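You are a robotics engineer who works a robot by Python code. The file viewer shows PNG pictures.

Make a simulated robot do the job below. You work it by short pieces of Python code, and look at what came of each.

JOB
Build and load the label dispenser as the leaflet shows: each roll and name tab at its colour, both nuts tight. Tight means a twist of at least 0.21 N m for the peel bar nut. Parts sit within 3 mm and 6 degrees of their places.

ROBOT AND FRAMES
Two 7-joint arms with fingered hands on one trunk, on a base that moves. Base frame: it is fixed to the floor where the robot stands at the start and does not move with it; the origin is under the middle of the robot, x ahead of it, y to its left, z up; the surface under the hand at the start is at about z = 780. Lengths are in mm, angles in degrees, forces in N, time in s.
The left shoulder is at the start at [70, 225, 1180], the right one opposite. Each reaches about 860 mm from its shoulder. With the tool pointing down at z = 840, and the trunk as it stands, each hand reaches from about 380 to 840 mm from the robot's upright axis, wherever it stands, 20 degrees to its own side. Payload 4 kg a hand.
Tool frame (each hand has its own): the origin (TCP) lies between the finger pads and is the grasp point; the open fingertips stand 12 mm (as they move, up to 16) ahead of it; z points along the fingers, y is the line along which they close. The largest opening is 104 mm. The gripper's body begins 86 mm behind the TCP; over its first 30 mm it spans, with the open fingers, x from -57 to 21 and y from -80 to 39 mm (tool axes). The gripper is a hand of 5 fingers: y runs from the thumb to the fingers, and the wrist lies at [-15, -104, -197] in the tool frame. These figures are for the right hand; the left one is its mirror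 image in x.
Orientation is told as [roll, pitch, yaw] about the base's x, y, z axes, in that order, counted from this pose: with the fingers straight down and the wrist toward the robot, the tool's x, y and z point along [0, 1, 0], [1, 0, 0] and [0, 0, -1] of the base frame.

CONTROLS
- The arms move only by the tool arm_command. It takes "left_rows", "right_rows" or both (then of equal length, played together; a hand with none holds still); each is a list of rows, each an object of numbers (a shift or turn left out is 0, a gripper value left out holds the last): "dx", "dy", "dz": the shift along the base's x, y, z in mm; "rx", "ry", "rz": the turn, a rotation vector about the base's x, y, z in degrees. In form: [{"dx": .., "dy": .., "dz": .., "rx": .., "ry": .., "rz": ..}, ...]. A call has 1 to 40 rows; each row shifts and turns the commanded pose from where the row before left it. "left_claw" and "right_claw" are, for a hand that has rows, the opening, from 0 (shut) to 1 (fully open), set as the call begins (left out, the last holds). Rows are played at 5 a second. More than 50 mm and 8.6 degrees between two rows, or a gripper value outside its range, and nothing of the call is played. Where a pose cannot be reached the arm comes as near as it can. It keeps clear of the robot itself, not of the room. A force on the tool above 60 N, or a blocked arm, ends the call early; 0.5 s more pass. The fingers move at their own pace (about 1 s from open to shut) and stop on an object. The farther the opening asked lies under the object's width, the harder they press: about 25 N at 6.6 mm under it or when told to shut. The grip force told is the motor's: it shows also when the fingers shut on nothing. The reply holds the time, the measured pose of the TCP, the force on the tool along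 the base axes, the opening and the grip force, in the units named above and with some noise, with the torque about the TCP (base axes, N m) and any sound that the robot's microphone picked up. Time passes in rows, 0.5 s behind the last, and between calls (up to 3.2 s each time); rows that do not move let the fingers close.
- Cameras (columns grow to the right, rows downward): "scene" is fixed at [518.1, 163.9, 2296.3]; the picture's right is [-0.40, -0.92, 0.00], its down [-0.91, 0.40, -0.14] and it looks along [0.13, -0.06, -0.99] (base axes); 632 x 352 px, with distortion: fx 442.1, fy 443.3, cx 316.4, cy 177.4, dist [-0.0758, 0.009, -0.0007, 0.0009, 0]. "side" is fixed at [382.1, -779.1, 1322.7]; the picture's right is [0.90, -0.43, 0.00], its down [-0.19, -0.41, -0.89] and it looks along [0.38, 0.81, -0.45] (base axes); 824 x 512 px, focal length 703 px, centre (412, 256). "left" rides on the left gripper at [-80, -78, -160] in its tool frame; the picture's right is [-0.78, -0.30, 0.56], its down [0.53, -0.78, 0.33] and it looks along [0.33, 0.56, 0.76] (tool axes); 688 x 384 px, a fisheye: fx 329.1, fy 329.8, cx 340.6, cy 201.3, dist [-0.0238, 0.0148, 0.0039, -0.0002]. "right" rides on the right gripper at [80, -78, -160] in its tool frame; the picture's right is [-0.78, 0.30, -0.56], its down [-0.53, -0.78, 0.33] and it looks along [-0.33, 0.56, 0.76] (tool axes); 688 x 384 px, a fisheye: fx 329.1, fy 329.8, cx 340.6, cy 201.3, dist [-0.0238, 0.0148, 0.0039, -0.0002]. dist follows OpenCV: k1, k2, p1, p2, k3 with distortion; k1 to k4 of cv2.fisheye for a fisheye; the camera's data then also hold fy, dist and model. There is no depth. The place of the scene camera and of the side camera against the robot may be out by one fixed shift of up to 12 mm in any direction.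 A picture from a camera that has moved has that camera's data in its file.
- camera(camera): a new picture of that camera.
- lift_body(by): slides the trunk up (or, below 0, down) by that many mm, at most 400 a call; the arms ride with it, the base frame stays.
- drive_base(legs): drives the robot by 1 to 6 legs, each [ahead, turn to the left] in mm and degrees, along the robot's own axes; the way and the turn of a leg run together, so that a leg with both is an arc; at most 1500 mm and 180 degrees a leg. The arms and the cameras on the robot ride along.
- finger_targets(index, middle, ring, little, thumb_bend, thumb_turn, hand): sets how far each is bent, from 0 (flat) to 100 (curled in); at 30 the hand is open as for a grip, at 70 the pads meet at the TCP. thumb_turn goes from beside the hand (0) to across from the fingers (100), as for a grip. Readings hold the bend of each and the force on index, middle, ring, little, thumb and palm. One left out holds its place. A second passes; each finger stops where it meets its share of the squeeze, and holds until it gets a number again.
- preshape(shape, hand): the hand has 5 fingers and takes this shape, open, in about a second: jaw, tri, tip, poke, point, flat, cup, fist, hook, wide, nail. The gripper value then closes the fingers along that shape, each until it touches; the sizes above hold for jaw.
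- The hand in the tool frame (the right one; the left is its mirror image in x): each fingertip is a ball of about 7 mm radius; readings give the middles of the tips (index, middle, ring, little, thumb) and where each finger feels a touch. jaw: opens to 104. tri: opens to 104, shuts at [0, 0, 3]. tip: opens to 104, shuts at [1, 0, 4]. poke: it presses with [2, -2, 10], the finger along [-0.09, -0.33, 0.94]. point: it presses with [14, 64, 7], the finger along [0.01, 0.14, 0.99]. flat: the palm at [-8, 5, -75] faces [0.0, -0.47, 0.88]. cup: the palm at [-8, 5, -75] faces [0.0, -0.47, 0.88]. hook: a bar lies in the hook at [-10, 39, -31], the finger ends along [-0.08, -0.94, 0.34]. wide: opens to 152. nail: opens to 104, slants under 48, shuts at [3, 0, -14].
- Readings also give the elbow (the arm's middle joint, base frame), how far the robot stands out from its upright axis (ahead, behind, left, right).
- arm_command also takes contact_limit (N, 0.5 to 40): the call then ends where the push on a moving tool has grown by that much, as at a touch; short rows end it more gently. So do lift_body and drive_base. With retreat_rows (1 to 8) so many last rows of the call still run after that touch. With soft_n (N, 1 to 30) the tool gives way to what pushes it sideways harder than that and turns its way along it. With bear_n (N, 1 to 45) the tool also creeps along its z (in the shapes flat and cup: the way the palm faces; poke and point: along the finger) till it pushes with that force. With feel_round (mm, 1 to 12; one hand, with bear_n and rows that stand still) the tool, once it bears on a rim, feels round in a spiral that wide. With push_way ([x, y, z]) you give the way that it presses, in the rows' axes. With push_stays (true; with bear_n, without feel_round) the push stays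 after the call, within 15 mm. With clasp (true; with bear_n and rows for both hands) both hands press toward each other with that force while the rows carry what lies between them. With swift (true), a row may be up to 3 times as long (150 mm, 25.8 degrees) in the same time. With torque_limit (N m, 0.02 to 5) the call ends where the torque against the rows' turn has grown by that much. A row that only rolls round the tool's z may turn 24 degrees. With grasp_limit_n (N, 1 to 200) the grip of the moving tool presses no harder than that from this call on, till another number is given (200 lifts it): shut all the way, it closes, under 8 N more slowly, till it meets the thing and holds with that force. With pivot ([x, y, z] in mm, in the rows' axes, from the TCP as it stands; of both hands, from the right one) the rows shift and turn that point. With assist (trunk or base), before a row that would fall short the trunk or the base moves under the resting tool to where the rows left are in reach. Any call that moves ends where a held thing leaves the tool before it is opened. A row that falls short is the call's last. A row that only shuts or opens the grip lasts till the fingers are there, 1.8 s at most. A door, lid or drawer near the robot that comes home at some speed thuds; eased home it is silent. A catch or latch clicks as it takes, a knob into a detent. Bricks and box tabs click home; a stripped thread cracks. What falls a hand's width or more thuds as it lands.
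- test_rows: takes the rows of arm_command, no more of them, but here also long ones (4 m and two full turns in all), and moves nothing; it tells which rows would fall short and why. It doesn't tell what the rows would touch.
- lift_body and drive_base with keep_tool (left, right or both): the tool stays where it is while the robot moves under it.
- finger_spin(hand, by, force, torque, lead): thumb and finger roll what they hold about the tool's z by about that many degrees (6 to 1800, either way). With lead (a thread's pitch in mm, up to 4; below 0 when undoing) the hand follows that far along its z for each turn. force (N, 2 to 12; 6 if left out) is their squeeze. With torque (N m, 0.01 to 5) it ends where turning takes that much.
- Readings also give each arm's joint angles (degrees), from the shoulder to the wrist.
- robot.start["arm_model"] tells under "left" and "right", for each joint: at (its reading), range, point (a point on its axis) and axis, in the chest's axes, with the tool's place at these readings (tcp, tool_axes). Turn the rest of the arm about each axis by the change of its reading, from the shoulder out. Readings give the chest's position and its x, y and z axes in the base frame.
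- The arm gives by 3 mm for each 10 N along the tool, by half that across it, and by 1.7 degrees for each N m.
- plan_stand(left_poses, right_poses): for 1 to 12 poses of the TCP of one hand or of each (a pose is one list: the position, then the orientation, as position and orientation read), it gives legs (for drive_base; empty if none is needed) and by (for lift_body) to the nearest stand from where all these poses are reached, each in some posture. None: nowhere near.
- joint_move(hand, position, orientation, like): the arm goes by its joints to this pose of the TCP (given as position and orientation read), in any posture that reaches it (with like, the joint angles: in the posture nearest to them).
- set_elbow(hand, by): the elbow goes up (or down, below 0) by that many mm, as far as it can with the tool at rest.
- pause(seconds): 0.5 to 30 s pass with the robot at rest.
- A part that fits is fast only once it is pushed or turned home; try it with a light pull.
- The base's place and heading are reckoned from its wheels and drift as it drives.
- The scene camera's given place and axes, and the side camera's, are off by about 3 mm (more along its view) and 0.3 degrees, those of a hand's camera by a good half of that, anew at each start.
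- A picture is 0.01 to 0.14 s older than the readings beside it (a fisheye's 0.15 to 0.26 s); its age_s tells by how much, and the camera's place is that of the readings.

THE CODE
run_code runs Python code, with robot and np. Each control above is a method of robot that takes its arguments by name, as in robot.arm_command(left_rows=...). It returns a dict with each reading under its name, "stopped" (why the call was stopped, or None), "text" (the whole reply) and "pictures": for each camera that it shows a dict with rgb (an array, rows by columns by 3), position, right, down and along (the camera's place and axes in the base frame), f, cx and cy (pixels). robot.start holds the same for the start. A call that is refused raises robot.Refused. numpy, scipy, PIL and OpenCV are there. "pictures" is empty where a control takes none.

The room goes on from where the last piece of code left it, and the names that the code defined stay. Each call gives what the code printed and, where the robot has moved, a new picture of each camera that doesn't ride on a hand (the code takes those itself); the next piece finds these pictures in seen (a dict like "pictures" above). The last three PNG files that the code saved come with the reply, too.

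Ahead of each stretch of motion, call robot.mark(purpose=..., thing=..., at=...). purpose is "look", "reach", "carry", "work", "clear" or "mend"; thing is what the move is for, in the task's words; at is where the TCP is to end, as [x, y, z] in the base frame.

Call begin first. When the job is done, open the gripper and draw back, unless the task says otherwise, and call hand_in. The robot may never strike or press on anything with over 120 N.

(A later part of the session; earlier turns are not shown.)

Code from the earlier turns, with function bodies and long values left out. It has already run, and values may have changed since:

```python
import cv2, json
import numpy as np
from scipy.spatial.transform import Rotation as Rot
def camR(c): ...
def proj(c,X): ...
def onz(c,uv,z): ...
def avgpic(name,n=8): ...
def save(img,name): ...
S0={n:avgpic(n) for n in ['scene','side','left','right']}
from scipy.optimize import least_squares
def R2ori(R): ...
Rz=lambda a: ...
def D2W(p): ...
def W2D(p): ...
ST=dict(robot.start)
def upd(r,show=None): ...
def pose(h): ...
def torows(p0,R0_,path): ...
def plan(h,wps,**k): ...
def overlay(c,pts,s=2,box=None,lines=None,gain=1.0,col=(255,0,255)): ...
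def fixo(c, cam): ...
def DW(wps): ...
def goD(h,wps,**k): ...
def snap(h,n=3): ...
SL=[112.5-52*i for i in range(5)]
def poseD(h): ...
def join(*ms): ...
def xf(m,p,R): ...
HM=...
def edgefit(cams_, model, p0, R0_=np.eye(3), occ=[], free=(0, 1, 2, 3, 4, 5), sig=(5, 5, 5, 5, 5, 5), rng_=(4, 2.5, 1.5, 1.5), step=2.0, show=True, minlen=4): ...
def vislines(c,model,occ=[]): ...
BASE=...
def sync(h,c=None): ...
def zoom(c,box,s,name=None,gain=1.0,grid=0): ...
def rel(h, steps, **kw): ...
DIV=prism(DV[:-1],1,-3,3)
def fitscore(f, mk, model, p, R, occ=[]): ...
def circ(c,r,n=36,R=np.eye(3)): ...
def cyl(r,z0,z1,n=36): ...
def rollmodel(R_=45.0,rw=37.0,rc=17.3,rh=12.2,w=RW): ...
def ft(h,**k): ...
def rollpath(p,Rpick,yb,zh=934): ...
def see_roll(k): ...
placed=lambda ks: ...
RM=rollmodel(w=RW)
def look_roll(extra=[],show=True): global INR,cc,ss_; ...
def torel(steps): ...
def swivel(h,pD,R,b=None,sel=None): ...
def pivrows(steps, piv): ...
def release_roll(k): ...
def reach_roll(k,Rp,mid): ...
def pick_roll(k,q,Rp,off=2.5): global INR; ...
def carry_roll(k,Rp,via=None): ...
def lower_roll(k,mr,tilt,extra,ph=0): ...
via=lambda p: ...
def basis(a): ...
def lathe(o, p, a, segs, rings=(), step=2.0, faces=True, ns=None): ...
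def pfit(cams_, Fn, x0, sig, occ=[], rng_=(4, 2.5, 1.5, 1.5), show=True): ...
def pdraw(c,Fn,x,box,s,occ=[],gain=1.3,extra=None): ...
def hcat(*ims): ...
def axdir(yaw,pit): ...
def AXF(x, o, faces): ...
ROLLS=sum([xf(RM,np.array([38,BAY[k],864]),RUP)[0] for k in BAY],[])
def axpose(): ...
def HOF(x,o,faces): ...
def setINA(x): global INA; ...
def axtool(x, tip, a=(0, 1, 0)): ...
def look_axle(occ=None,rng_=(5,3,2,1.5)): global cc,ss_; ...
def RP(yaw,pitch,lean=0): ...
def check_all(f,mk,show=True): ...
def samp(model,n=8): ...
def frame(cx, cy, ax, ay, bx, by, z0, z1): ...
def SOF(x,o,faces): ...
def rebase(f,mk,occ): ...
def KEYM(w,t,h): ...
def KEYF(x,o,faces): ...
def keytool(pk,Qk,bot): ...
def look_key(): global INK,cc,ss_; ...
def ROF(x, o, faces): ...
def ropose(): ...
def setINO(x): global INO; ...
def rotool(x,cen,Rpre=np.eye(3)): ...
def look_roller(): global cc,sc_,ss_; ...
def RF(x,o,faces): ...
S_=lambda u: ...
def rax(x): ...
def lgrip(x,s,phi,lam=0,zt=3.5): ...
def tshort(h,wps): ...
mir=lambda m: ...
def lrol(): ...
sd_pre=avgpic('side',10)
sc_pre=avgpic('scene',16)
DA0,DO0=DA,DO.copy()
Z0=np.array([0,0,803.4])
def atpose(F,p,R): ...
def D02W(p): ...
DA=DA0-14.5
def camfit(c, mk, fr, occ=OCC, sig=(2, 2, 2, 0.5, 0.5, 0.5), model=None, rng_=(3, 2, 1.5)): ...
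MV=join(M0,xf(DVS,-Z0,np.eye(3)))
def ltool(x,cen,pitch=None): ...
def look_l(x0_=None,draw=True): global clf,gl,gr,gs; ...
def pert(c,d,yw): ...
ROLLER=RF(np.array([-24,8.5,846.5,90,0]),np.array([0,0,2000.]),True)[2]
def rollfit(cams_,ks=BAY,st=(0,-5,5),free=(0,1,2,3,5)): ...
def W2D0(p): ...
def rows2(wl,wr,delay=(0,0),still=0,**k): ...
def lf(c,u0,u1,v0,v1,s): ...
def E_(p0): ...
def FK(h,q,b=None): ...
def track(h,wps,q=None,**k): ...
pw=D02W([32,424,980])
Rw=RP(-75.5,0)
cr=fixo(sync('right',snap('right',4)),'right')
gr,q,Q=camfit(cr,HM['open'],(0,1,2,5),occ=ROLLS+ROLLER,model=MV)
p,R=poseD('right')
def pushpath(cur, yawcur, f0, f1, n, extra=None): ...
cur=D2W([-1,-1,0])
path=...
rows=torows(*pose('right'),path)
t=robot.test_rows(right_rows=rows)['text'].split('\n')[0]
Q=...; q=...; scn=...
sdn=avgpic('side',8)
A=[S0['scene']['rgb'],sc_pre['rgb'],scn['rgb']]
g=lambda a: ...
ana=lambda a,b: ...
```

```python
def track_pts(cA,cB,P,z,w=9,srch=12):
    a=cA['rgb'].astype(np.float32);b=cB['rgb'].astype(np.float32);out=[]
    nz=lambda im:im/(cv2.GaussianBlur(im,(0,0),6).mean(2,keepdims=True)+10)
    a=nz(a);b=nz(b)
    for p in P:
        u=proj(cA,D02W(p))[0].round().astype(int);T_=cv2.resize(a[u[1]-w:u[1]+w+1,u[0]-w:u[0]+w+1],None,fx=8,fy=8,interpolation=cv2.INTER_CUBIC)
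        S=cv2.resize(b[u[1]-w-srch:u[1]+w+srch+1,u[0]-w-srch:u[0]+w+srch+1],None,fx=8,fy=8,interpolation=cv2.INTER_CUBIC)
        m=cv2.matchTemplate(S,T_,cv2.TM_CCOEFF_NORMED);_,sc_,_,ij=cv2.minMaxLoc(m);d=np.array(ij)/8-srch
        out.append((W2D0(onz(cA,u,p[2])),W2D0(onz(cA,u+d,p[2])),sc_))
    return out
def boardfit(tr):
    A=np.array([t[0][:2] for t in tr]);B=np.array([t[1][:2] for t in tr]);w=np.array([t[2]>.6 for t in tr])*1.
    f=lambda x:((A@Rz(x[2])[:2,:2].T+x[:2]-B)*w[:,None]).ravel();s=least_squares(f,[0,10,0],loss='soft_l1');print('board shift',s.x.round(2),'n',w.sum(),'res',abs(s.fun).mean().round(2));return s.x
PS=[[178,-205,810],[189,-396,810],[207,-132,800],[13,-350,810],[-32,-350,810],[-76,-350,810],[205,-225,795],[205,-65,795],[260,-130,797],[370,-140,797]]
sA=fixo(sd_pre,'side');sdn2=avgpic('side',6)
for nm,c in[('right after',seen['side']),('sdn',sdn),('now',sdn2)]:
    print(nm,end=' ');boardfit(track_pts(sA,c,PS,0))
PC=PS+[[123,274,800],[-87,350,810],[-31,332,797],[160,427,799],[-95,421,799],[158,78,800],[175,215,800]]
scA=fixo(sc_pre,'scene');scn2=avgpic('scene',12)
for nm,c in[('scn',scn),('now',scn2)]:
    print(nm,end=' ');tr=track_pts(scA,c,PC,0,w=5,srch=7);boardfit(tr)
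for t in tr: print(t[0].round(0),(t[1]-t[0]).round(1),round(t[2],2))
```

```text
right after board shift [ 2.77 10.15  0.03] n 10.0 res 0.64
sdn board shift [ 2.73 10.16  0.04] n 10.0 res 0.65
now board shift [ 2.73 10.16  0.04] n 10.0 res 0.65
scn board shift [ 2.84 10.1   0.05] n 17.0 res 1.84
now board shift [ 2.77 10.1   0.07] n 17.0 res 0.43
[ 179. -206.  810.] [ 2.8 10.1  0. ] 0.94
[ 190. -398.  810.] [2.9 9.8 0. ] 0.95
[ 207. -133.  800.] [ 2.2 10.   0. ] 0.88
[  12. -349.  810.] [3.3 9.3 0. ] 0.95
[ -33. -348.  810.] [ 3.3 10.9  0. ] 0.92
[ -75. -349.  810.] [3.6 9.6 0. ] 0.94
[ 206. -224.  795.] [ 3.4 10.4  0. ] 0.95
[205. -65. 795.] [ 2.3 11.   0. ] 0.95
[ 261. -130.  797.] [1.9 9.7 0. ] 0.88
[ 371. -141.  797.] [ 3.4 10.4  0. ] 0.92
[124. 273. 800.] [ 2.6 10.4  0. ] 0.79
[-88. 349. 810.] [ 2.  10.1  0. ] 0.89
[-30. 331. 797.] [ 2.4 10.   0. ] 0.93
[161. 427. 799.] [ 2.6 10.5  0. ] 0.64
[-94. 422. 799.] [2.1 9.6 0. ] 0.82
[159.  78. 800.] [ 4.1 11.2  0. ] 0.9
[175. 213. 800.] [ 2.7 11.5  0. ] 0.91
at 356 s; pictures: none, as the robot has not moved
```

```python
sync('right');cur=D02W([3.1,-38,0]);path=pushpath(cur,DA0-4.9,0,1,12);print(W2D0(pose('right')[0]),W2D0(path[-1][0]))
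rows=torows(*pose('right'),path);t=robot.test_rows(right_rows=rows)['text'].split('\n')[0];print(t)
if t.startswith('every'):
    r=upd(robot.arm_command(right_rows=rows,contact_limit=6),'right');print(ST['right_fingertips'],ST['right_touch'])
    scn=fixo(avgpic('scene',12),'scene');bs=boardfit(track_pts(scA,scn,PC,0,w=5,srch=9))
    p0=E_([0,-2,803.4]);q,Q=edgefit([(scn,None,1)],MV,p0,Rz(14.5),occ=atpose(ROLLS,p0,Rz(14.5)),free=(0,1,5),sig=(5,5,1,1,1,2),rng_=(5,4,2.5,1.5));print(W2D0(D2W(q)),np.degrees(Rot.from_matrix(Q).as_rotvec())[2]-14.5)
    save(overlay(scn,None,10,(250,150,390,260),vislines(scn,xf(MV,q,Q),atpose(ROLLS,q,Q))),'a.png')
```

```text
[  19.35 -202.87  802.98] [  30.27 -162.88  802.98]
every row is in reach
t 357.4 right D [  61.54 -107.81  804.1 ] ori [ 5.1  -1.2   3.34] F [  3.97 -11.67   0.3 ] M [-0.04 -0.02 -0.54] w 91.4 gf 0.0 ff [9.4, 0.0, 0.1, 0.0, 1.8, 0.0] 
   q [14.1, 36.6, -51.9, 95.4, 2.2, -50.7, 64.4] elb [328.9, -332.7, 1085.4] stopped stopped in row 4 (right hand): the force on the tool changed by as much as was asked; the commanded pose now lies on the row's line, as far along as the tool got
[[17.9, 56.0, 2.6], [-9.7, 55.8, 3.5], [-24.9, -7.0, -55.9], [-36.4, -8.2, -61.7], [3.8, -54.0, 2.0]] [[23.6, 61.4, 6.1], None, None, None, [7.6, -58.1, 7.1]]
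board shift [ 3.04 12.78  0.06] n 17.0 res 0.62
fit [ -9.69 102.16 803.4 ] rot [ 0.    0.   10.11] d [ 2.38 22.34  0.    0.    0.   -4.39] n [1934] mad 0.61
[  7.9   19.04 803.4 ] -4.394368996888247
at 358 s; pictures: scene, side, a.png
```

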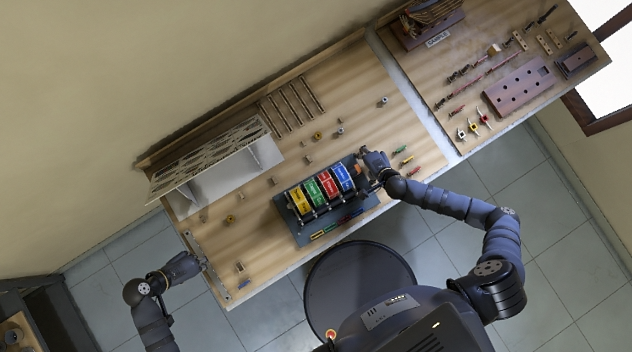

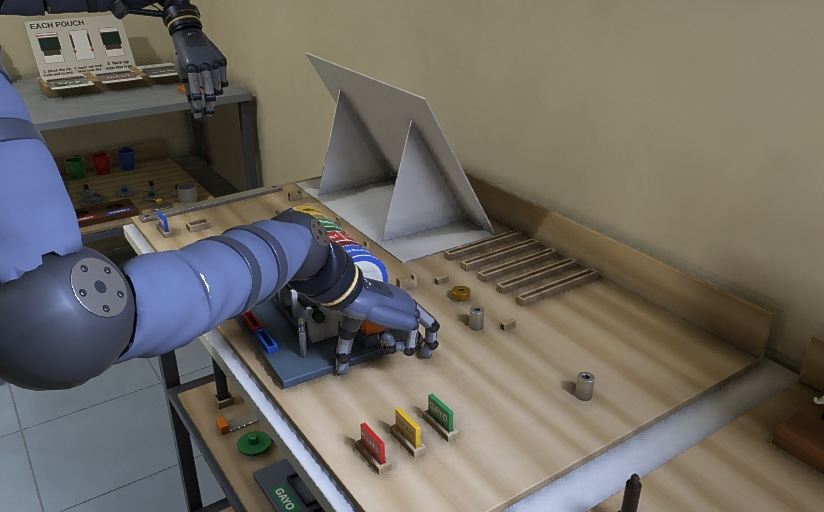

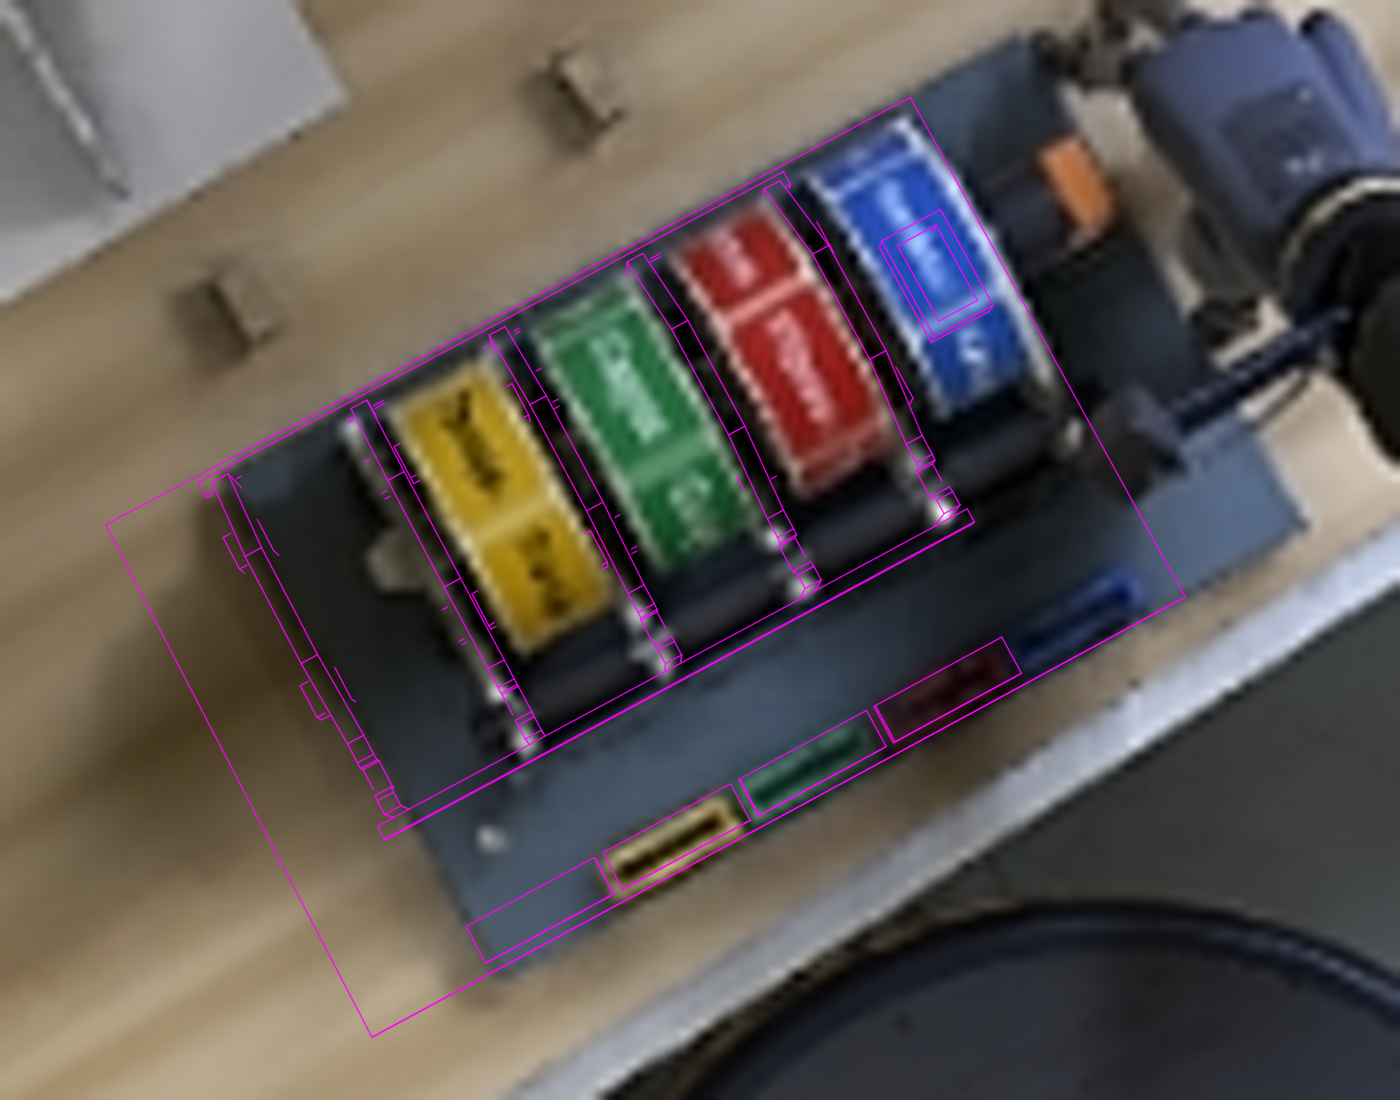

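```python
def dispfit(scn,g0,draw=True):
    bs=None
    for dy in(-6,0,6):
        p0=E_([g0[0],g0[1]+dy,803.4]);R0_=Rz(DA0-DA+g0[2]);oc=atpose(ROLLS,p0,R0_)
        q,Q=edgefit([(scn,None,1)],MV,p0,R0_,occ=oc,free=(0,1,5),sig=(5,5,1,1,1,2),rng_=(3,2.5,1.5),show=False);s_=fitscore(scn,None,MV,q,Q,oc)
        if bs is None or s_>bs[0]: bs=(s_,q,Q)
    _,q,Q=bs;g=np.r_[W2D0(D2W(q))[:2],np.degrees(Rot.from_matrix(Q).as_rotvec())[2]+DA-DA0];print('dispenser',g.round(2))
    if draw: save(overlay(scn,None,8,(250,150,390,260),vislines(scn,xf(MV,q,Q),atpose(ROLLS,q,Q))),'a.png')
    return g
g=dispfit(scn,[4,-32,-4.4]);sync('right')
path=pushpath(D02W([g[0],g[1],0]),DA0+g[2],0,.62,7)
path=[(pp+[0,0,2.0*min(1,(i+1)/3)],RR) for i,(pp,RR) in enumerate(path)]
rows=torows(*pose('right'),path);print(W2D0(pose('right')[0]),W2D0(path[-1][0]))
if -40<g[1]<-24:
    r=upd(robot.arm_command(right_rows=rows,contact_limit=25),'right');print(ST['right_fingertips'],ST['right_touch'])
    scn=fixo(avgpic('scene',12),'scene');bs=boardfit(track_pts(scA,scn,PC,0,w=5,srch=10));g=dispfit(scn,[g[0],g[1]+16,g[2]/2])
```

```text
dispenser [  3.9  -28.65  -4.16]
[  22.18 -200.83  803.37] [  27.74 -182.04  805.37]
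t 359.7 right D [ 60.72 -96.44 804.  ] ori [ 4.7  -1.    6.14] F [ -1.45 -22.95   0.3 ] M [ 0.01  0.01 -0.48] w 91.6 gf 0.1 ff [14.7, 0.0, 0.0, 0.0, 7.0, 0.1] 
   q [15.4, 35.3, -53.2, 94.8, 2.9, -50.8, 61.8] elb [337.6, -324.0, 1084.7] stopped None
[[4.4, 58.5, 3.3], [-9.7, 55.8, 3.5], [-24.9, -7.0, -55.9], [-36.4, -8.2, -61.7], [-5.3, -54.2, 1.4]] [[8.6, 59.5, 1.5], None, None, None, [-0.9, -55.6, -1.5]]
board shift [ 3.13 12.59  0.04] n 17.0 res 3.31
dispenser [  3.94 -28.74  -3.94]
at 360 s; pictures: scene, side, a.png
```

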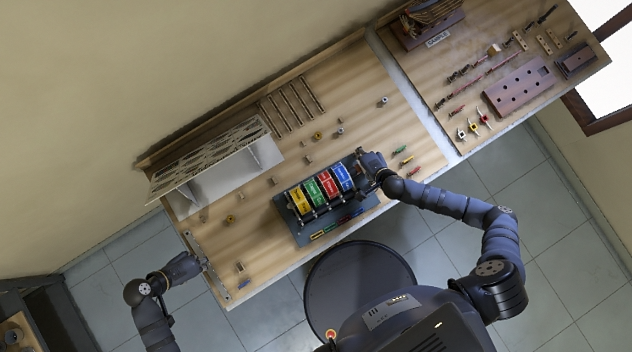

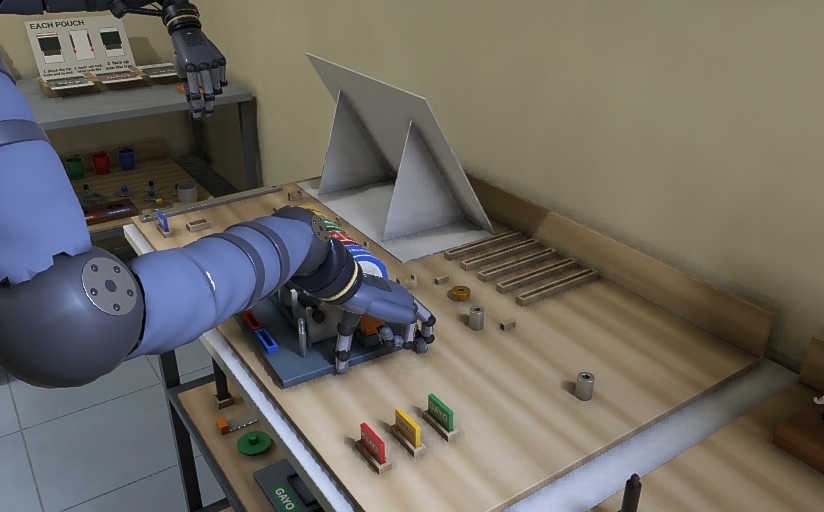

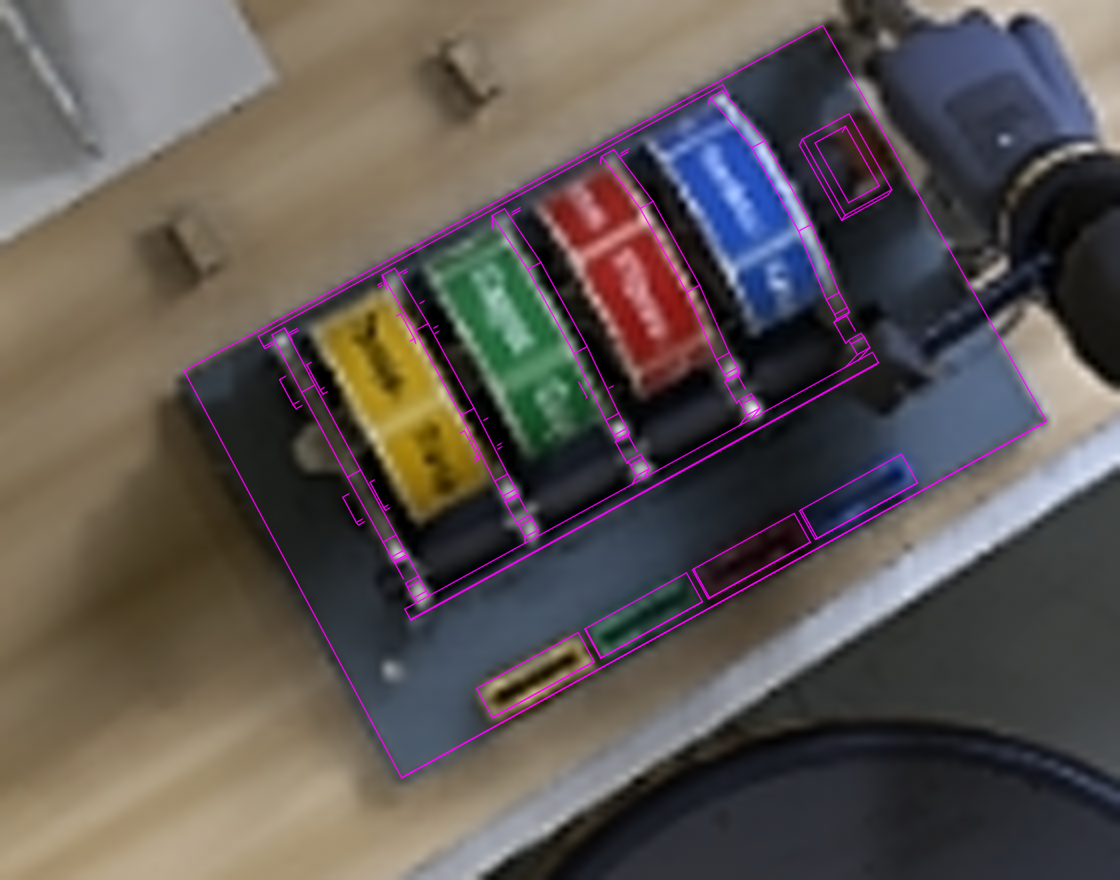

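```python
sync('right');path=pushpath(D02W([g[0],g[1],0]),DA0+g[2],0,.7,7)
path=[(pp+[0,0,2.0*min(1,(i+1)/3)],RR@Rot.from_euler('y',4*min(1,(i+1)/3),degrees=True).as_matrix()) for i,(pp,RR) in enumerate(path)]
rows=torows(*pose('right'),path);print(W2D0(pose('right')[0]),W2D0(path[-1][0]),R2ori(Rz(-DA0)@path[-1][1]))
r=upd(robot.arm_command(right_rows=rows,contact_limit=20),'right');print(ST['right_fingertips'],ST['right_touch'])
scn=fixo(avgpic('scene',12),'scene');bs=boardfit(track_pts(scA,scn,PC,0,w=5,srch=10));g=dispfit(scn,[g[0],g[1]+16,g[2]/2])
```

```text
[  24.66 -191.4   802.29] [  29.91 -170.07  804.29] [ 8.59 -1.06 -5.71]
t 362.0 right D [ 65.12 -77.92 806.  ] ori [ 8.4  -1.3   7.64] F [  7.89 -23.94  -1.4 ] M [-0.08  0.04 -0.82] w 92.9 gf 0.1 ff [17.9, 0.1, 0.0, 0.0, 6.9, 0.1] 
   q [16.0, 34.4, -53.1, 93.8, 5.4, -47.3, 60.8] elb [342.0, -320.0, 1079.4] stopped None
[[10.1, 61.8, 0.9], [-8.5, 56.6, 4.3], [-24.9, -7.0, -55.9], [-36.4, -8.2, -61.7], [-3.9, -51.0, 2.4]] [[13.9, 64.5, 4.0], None, None, None, [0.5, -54.1, 5.1]]
board shift [ 3.36 15.88  0.02] n 17.0 res 1.94
dispenser [ 6.94 -9.79 -0.6 ]
at 362 s; pictures: scene, side, a.png
```

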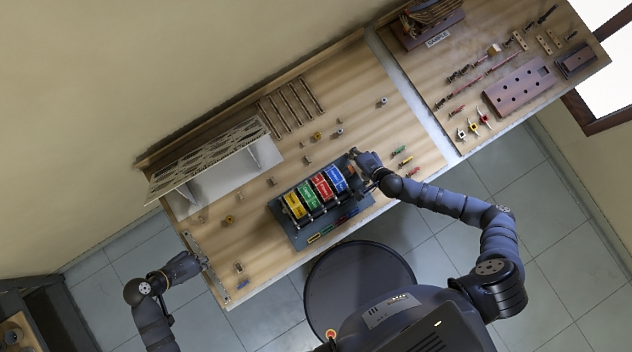

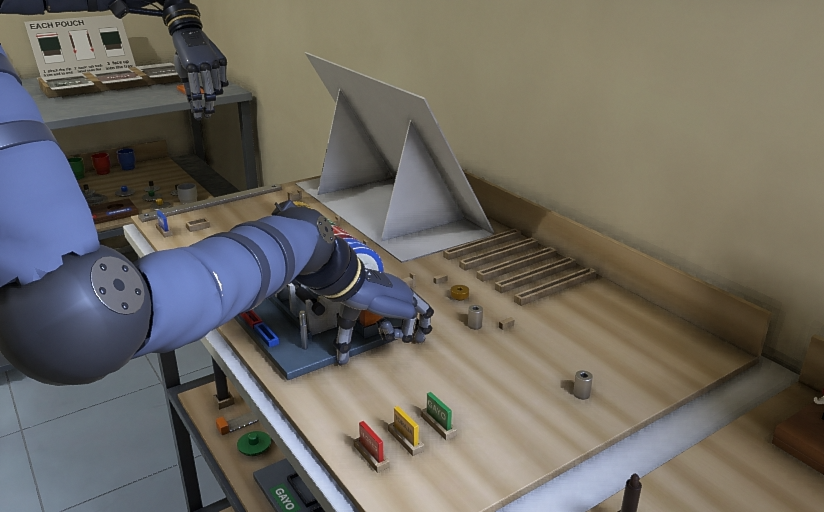

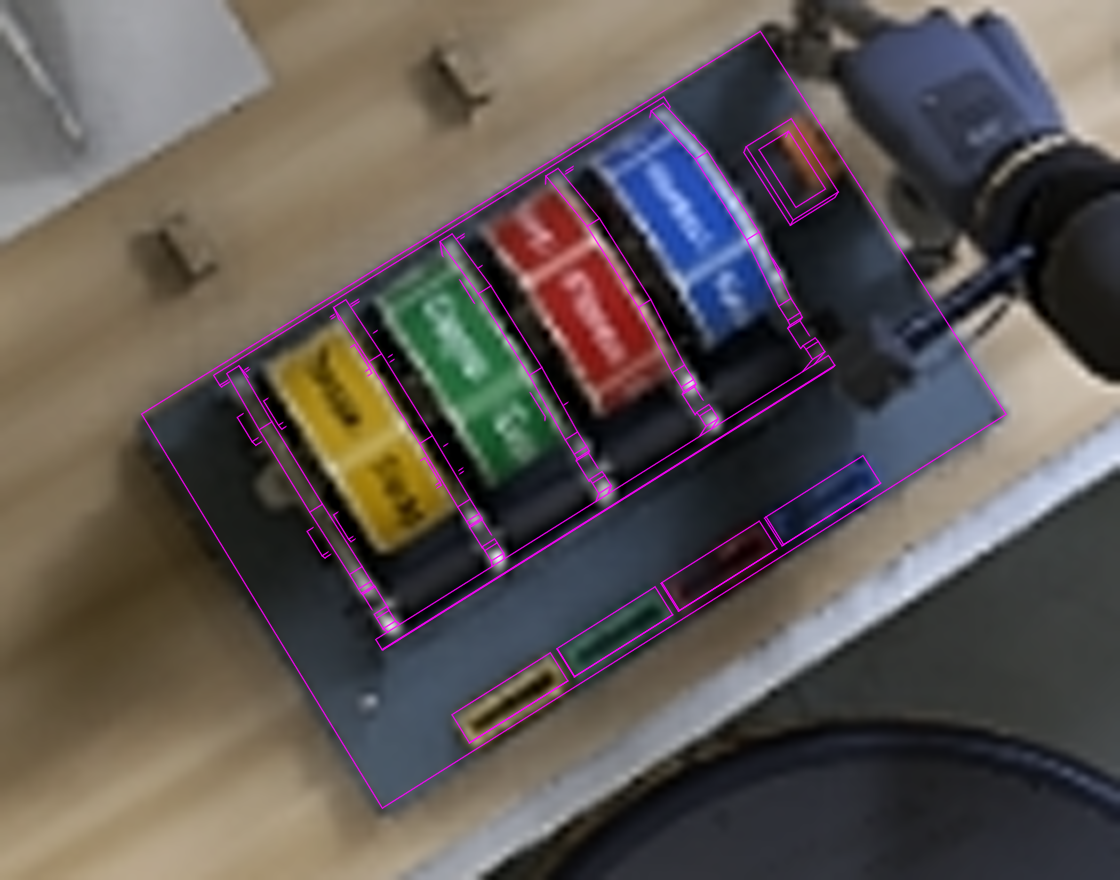

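```python
DA=DA0+g[2];DO=D02W([g[0],g[1],0]);BSH=np.array([3.4,15.9,0])
def L0(p): return W2D(D02W(np.array(p,float)+BSH))   # a loose part's first place -> present D frame
sync('right');p,R=poseD('right');print(p,R2ori(R))
wps=[(p+[0,-20,1],Rz(DA)@R,7),(p+[0,-28,40],RP(-3,0,8),22),([30,-175,925],RP(0,0,0),35),([20,-135,950],RP(0,0,0),30)]
t=robot.test_rows(right_rows=plan('right',DW(wps)))['text'].split('\n')[0];print(t)
if t.startswith('every'):
    robot.mark(purpose='mend',thing='label rolls',at=[float(v) for v in D2W(wps[-1][0])])
    goD('right',wps,still=2)
    cr=fixo(sync('right',snap('right',5)),'right');scn=fixo(avgpic('scene',16),'scene');sdn=fixo(avgpic('side',8),'side')
    bs=boardfit(track_pts(scA,scn,PC,0,w=5,srch=10));g=dispfit(scn,g,False)
    for dx in(-2,0,2):
      for dy in(-2,0,2):
        q,Q=edgefit([(cr,HM['open'],1)],MV,Z0+[dx,dy,0],occ=ROLLS+ROLLER,free=(0,1,2,5),sig=(3,3,2,1,1,1),rng_=(3,2,1.5),show=False);print(dx,dy,q,np.degrees(Rot.from_matrix(Q).as_rotvec())[2].round(2),round(fitscore(cr,HM['open'],MV,q,Q,ROLLS+ROLLER)))
    save(overlay(cr,None,2.8,None,vislines(cr,xf(MV,q,Q),ROLLS+ROLLER),1.3),'a.png')
```

```text
[  27.55 -164.06  803.47] [ 8.35 -1.29 -6.29]
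every row is in reach
t 364.7 right D [  20.53 -113.76  957.6 ] ori [1.3  0.1  2.05] F [-0.45  1.08  0.  ] M [ 0.    0.   -0.01] w 95.7 gf 0.0 ff [0.1, 0.1, 0.1, 0.0, 0.0, 0.0] 
   q [30.3, 36.5, -57.7, 117.4, 16.4, -76.7, 54.6] elb [398.4, -328.8, 1115.8] stopped None
board shift [ 3.35 15.99  0.01] n 17.0 res 1.93
dispenser [  6.13 -10.13  -0.62]
-2 -2 [ -1.36  -0.71 802.55] 0.09 429
-2 0 [ -1.34  -0.71 802.5 ] 0.1 430
-2 2 [ -1.31  -0.63 802.22] 0.11 430
0 -2 [ -1.25  -0.68 802.31] 0.11 434
0 0 [ -1.25  -0.68 802.32] 0.11 433
0 2 [ -1.21  -0.58 801.91] 0.11 434
2 -2 [  3.39  -0.58 802.91] -0.02 382
2 0 [  3.38  -0.57 802.93] -0.01 382
2 2 [  3.37   0.9  804.44] 0.12 355
at 365 s; pictures: scene, side, a.png
```

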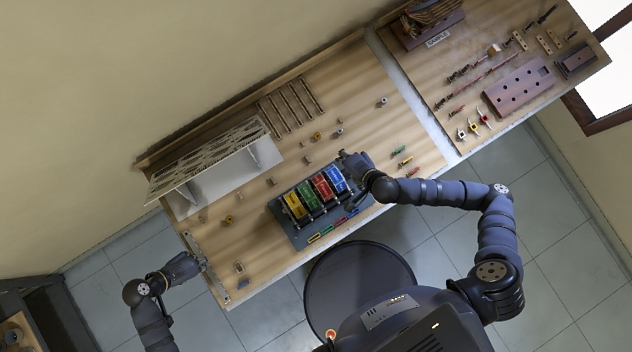

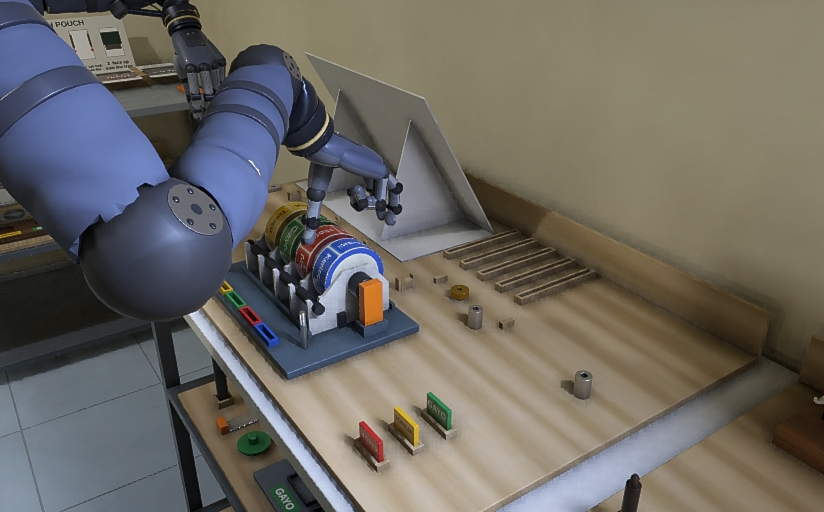

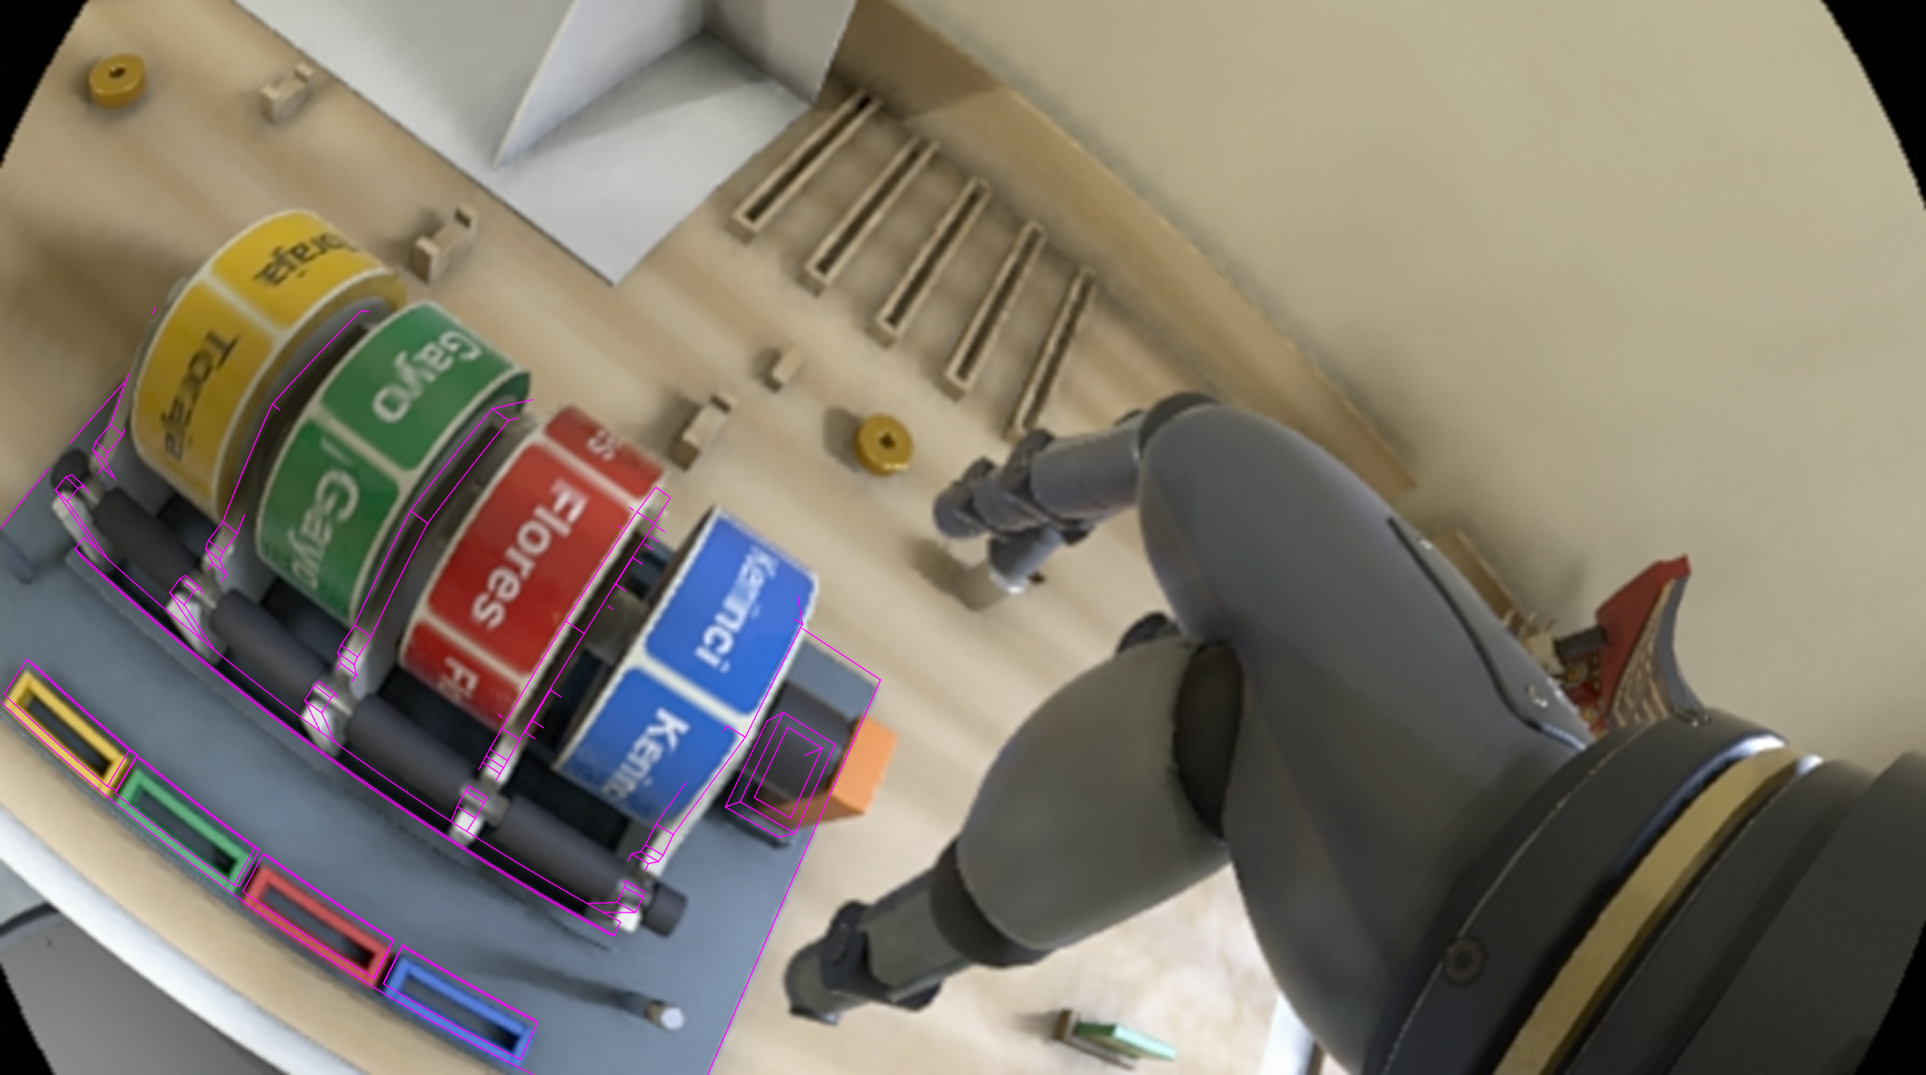

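```python
DO=D2W([-1.2,-0.65,0]);DA=DA+0.07
gr,q,Q=camfit(cr,HM['open'],(0,1,2,3,4,5),occ=ROLLS+ROLLER,model=MV,sig=(2,2,2,.2,.2,.2));print(q,np.degrees(Rot.from_matrix(Q).as_rotvec()))
gc,q,Q=camfit(scn,None,(0,1,5),occ=ROLLS+ROLLER,model=MV);print(q,np.degrees(Rot.from_matrix(Q).as_rotvec()))
ro=rollfit([(gr,HM['open'],1)],st=(0,-4,4));print();ro2=rollfit([(gc,None,1)],st=(0,-4,4),free=(1,))
def divfit(cams_,rolls=ROLLS):
    DV=[]
    for i,y in enumerate(SL):
        oc=rolls+ROLLER+sum([xf(DIV,np.array([-36.3,a,802.6]),np.eye(3))[0] for a in SL if a!=y],[])+BASE[0]
        q,Q=edgefit(cams_,DIV,np.array([-36.3,y,802.6]),occ=oc,free=(0,1,2,3,5),sig=(1,.5,.7,2,1,.5),show=False,rng_=(3,2,1.5));print('div',i+1,(q-[-36.3,y,802.6]).round(1),np.degrees(Rot.from_matrix(Q).as_rotvec()).round(1));DV.append(xf(DIV,q,Q))
    return join(*DV)
RMS=join(*[xf(RM,*v) for v in ro.values()]);DVm=divfit([(gr,HM['open'],1)],RMS[0])
yr=pfit([(gr,HM['open'],1)],RF,[-24,8.5,846.5,90,0],[1,3,.5,.5,.3],occ=DVm[0]+RMS[0],rng_=(3,2,1.5))
save(pdraw(gr,RF,yr,(0,60,340,384),5,occ=DVm[0]+RMS[0],extra=vislines(gr,join(RMS,DVm),ROLLER)),'a.png')
```

```text
[-0.07  0.11 -0.24] [ 0.41 -0.41  0.1 ]
[-0.13  0.36  0.  ] [ 0.    0.   -0.06]
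yellow dy [(52, np.float64(-5.2)), (51, np.float64(-4.8)), (34, np.float64(-1.0))] [ 37.6  81.3 864.4] [ 0.   -1.    0.03]
green dy [(63, np.float64(-0.4)), (63, np.float64(-4.5)), (43, np.float64(3.3))] [ 40.2  34.1 854.2] [ 0.01 -1.    0.02]
red dy [(81, np.float64(-4.0)), (79, np.float64(-4.6)), (47, np.float64(1.9))] [ 23.9 -21.5 882.8] [-0.01 -1.    0.03]
blue dy [(92, np.float64(-6.8)), (88, np.float64(-5.2)), (23, np.float64(5.6))] [ 42.6 -76.3 854. ] [-0.01 -1.    0.03]

yellow dy [(11, np.float64(-3.9)), (11, np.float64(-3.9)), (11, np.float64(-3.9))] [ 38.   82.6 864.5] [ 0. -1.  0.]
green dy [(31, np.float64(-4.2)), (31, np.float64(-4.3)), (13, np.float64(10.9))] [ 38.   30.3 864.5] [ 0. -1.  0.]
red dy [(29, np.float64(-5.8)), (29, np.float64(-5.8)), (29, np.float64(-5.8))] [ 38.  -23.3 864.5] [ 0. -1.  0.]
blue dy [(29, np.float64(-7.7)), (29, np.float64(-7.7)), (29, np.float64(-7.7))] [ 38.  -77.2 864.5] [ 0. -1.  0.]
div 1 [0.6 1.1 0. ] [ 1.1  0.  -0.2]
div 2 [0.3 0.  2.4] [ 0.5  0.  -0. ]
div 3 [0.2 0.1 2.8] [ 0.2  0.  -0.1]
div 4 [-0.5  0.3 -0.1] [0.3 0.  0.4]
div 5 [-0.2 -0.5 -0.1] [-0.2  0.  -0. ]
pfit [-24.02   7.59 846.21  89.38  -0.  ] n [183] mad 0.24
at 365 s; pictures: a.png
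```

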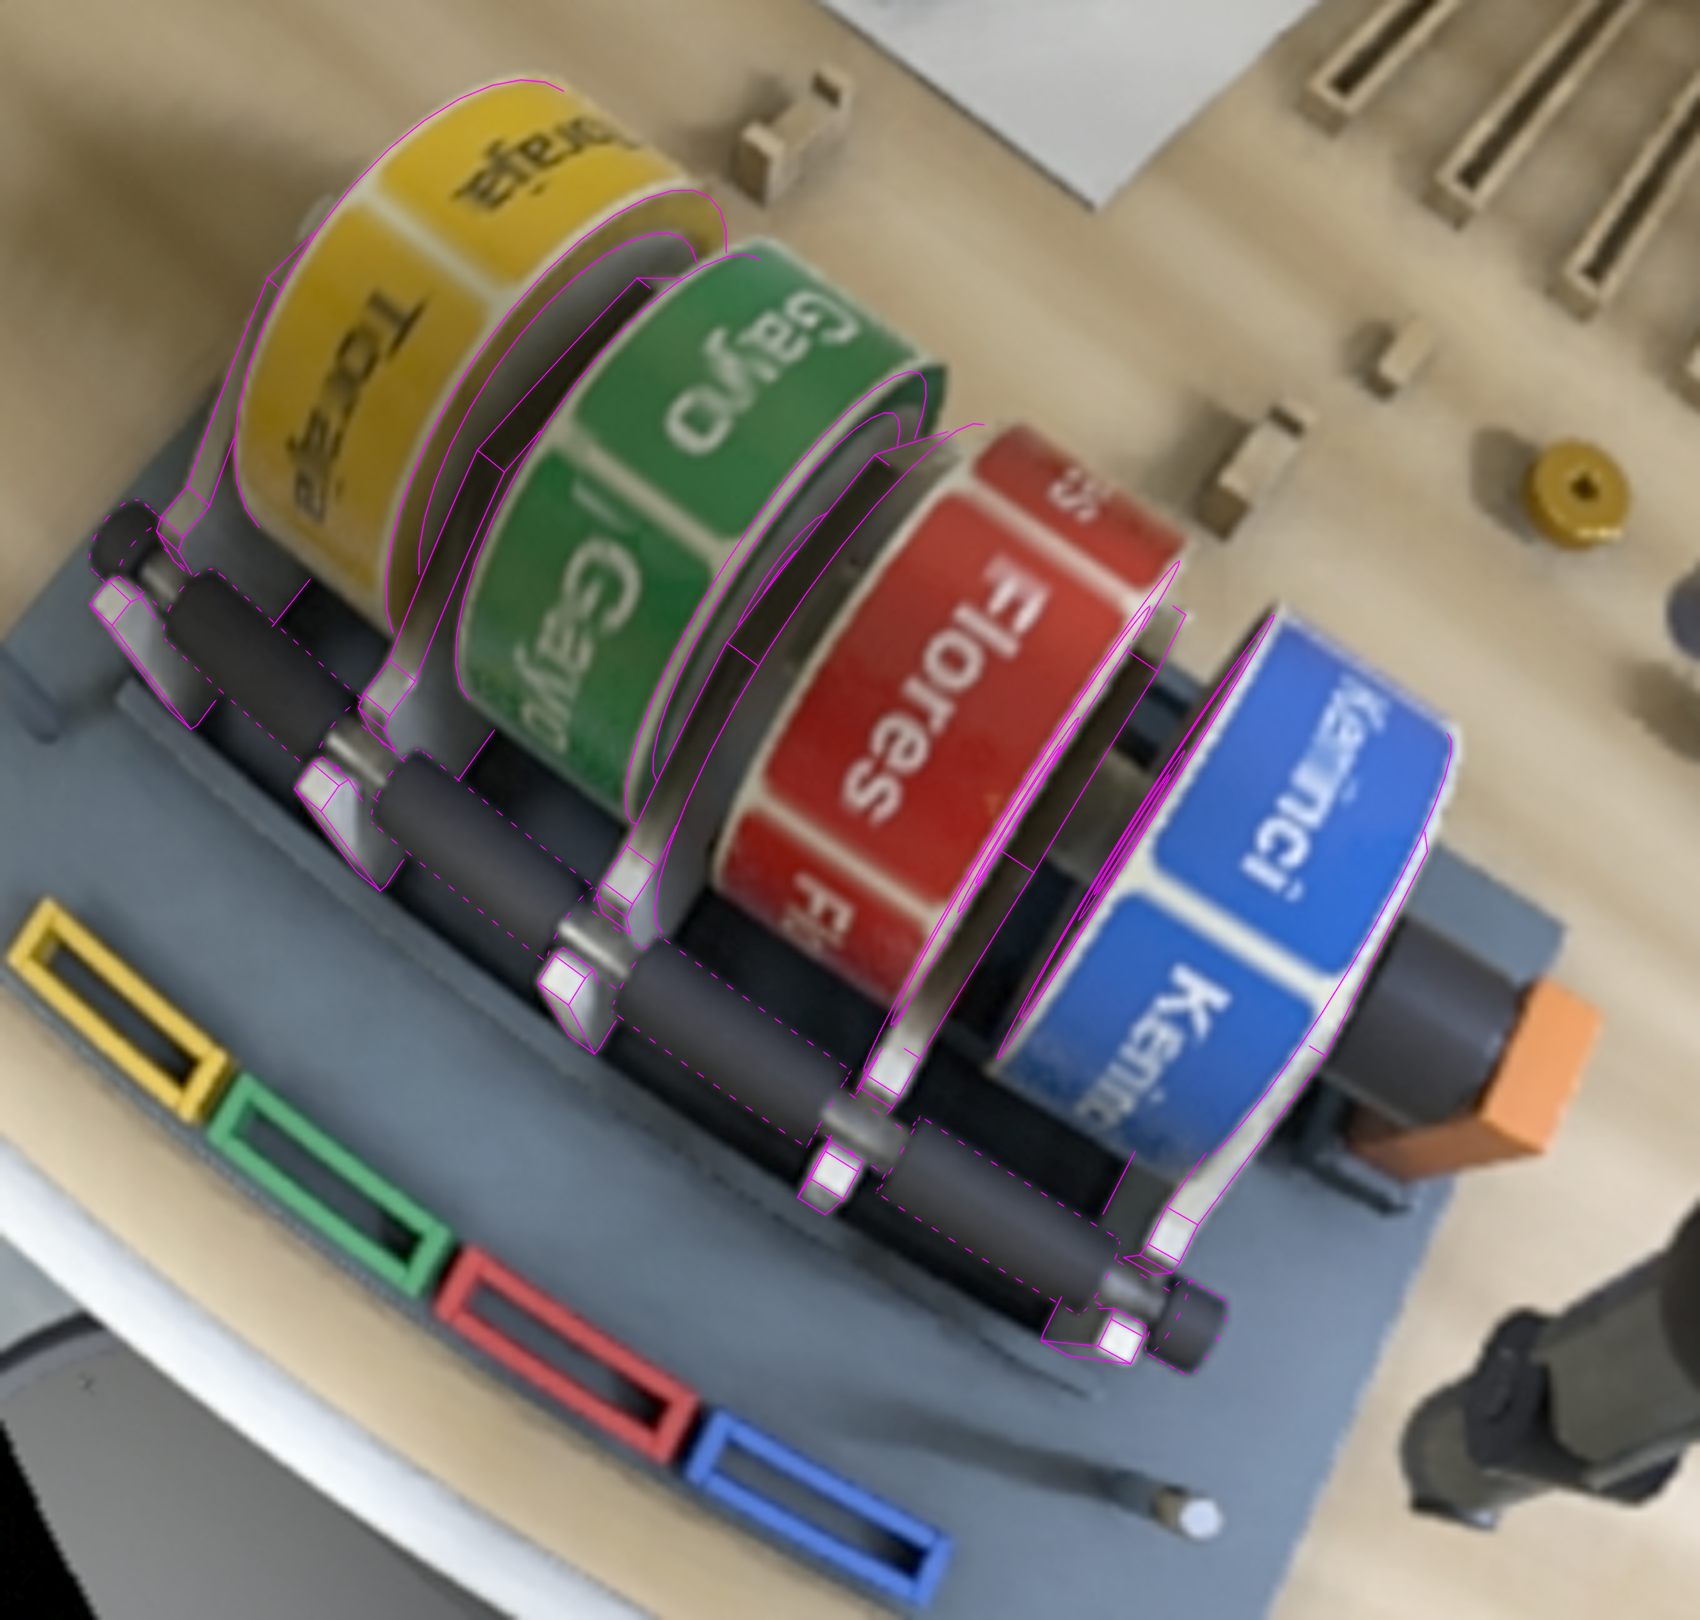

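```python
robot.mark(purpose='mend',thing='label rolls',at=[float(v) for v in D2W([38,57,908])])
upd(robot.preshape(shape='tip',hand='right'));sync('right')
goD('right',[([36,30,940],RP(0,0),40),([38,56,924],RP(0,0),14)],claw=0.07,still=2);print(ST['right_fingertips'])
def rcam(mk='tip',n=4,st=((0,0),),occ=[],fr=(0,1,2,5),h='right',off=(0,0,0)):
    cr=fixo(sync(h,snap(h,n)),h);bs=None;oc=ROLLS+ROLLER+occ
    for dx,dy in st:
        q,Q=edgefit([(cr,HM[mk],1)],MV,Z0+[dx,dy,0]+off,occ=oc,free=fr,sig=(2,2,2,.3,.3,.3),rng_=(3,2,1.5),show=False);s_=fitscore(cr,HM[mk],MV,q,Q,oc)
        if bs is None or s_>bs[0]: bs=(s_,q,Q)
    _,q,Q=bs;g=dict(cr);A=Rz(DA)@Q.T@Rz(-DA);g['position']=D2W(Q.T@(W2D(cr['position'])-q)+Z0)
    for k in('right','down','along'): g[k]=A@np.array(cr[k])
    p,R=poseD(h);pt=Q.T@(p-q)+Z0;Rt=Q.T@R;print('cam offset',(q-Z0).round(1),np.degrees(Rot.from_matrix(Q).as_rotvec()).round(2),'TCP',pt.round(1),'index',(pt+Rt@ST[h+'_fingertips'][0]).round(1),'thumb',(pt+Rt@ST[h+'_fingertips'][4]).round(1))
    return g,pt,Rt
ST5=((0,0),(2,0),(-2,0),(0,2),(0,-2))
gr,pt,Rt=rcam(st=ST5)
ro=rollfit([(gr,HM['tip'],1)],ks=['yellow','green'],st=(-4.5,),free=(1,3,5))
balls=lambda g,pt,Rt,h='right':[D2W(circ(pt+Rt@np.array(ST[h+'_fingertips'][i]),7,R=Rz(-DA)@camR(g).T)) for i in(0,4)]
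save(overlay(gr,None,3.5,(100,60,560,384),vislines(gr,join(xf(MV,Z0,np.eye(3)),*[xf(RM,*v) for v in ro.values()]),ROLLER+placed(['red','blue']))+balls(gr,pt,Rt),1.3),'a.png')
```

```text
t 368.1 right D [ 41.66  55.74 923.  ] ori [0.1  0.2  0.08] F [1.08 0.45 0.2 ] M [0.   0.02 0.03] w 6.2 gf 0.1 ff [0.0, 0.0, 0.1, 0.1, 0.0, 0.0] 
   q [33.4, 7.5, -68.1, 96.3, 1.6, -83.9, 61.9] elb [435.3, -171.3, 1074.9] stopped None
[[1.1, 10.4, 3.9], [-9.0, -3.9, -47.0], [-24.9, -7.0, -55.9], [-36.4, -8.2, -61.7], [-0.2, -12.0, 2.6]]
cam offset [3.  1.7 5.9] [0.   0.   0.17] TCP [ 35.5  54.8 915.4] index [ 45.9  55.9 911.5] thumb [ 23.5  54.6 912.9]
yellow dy [(65, np.float64(-4.0))] [ 38.   82.5 864.5] [ 0.   -1.   -0.06]
green dy [(36, np.float64(-5.9))] [ 38.   28.6 864.5] [ 0.02 -1.    0.03]
at 368 s; pictures: scene, side, a.png
```

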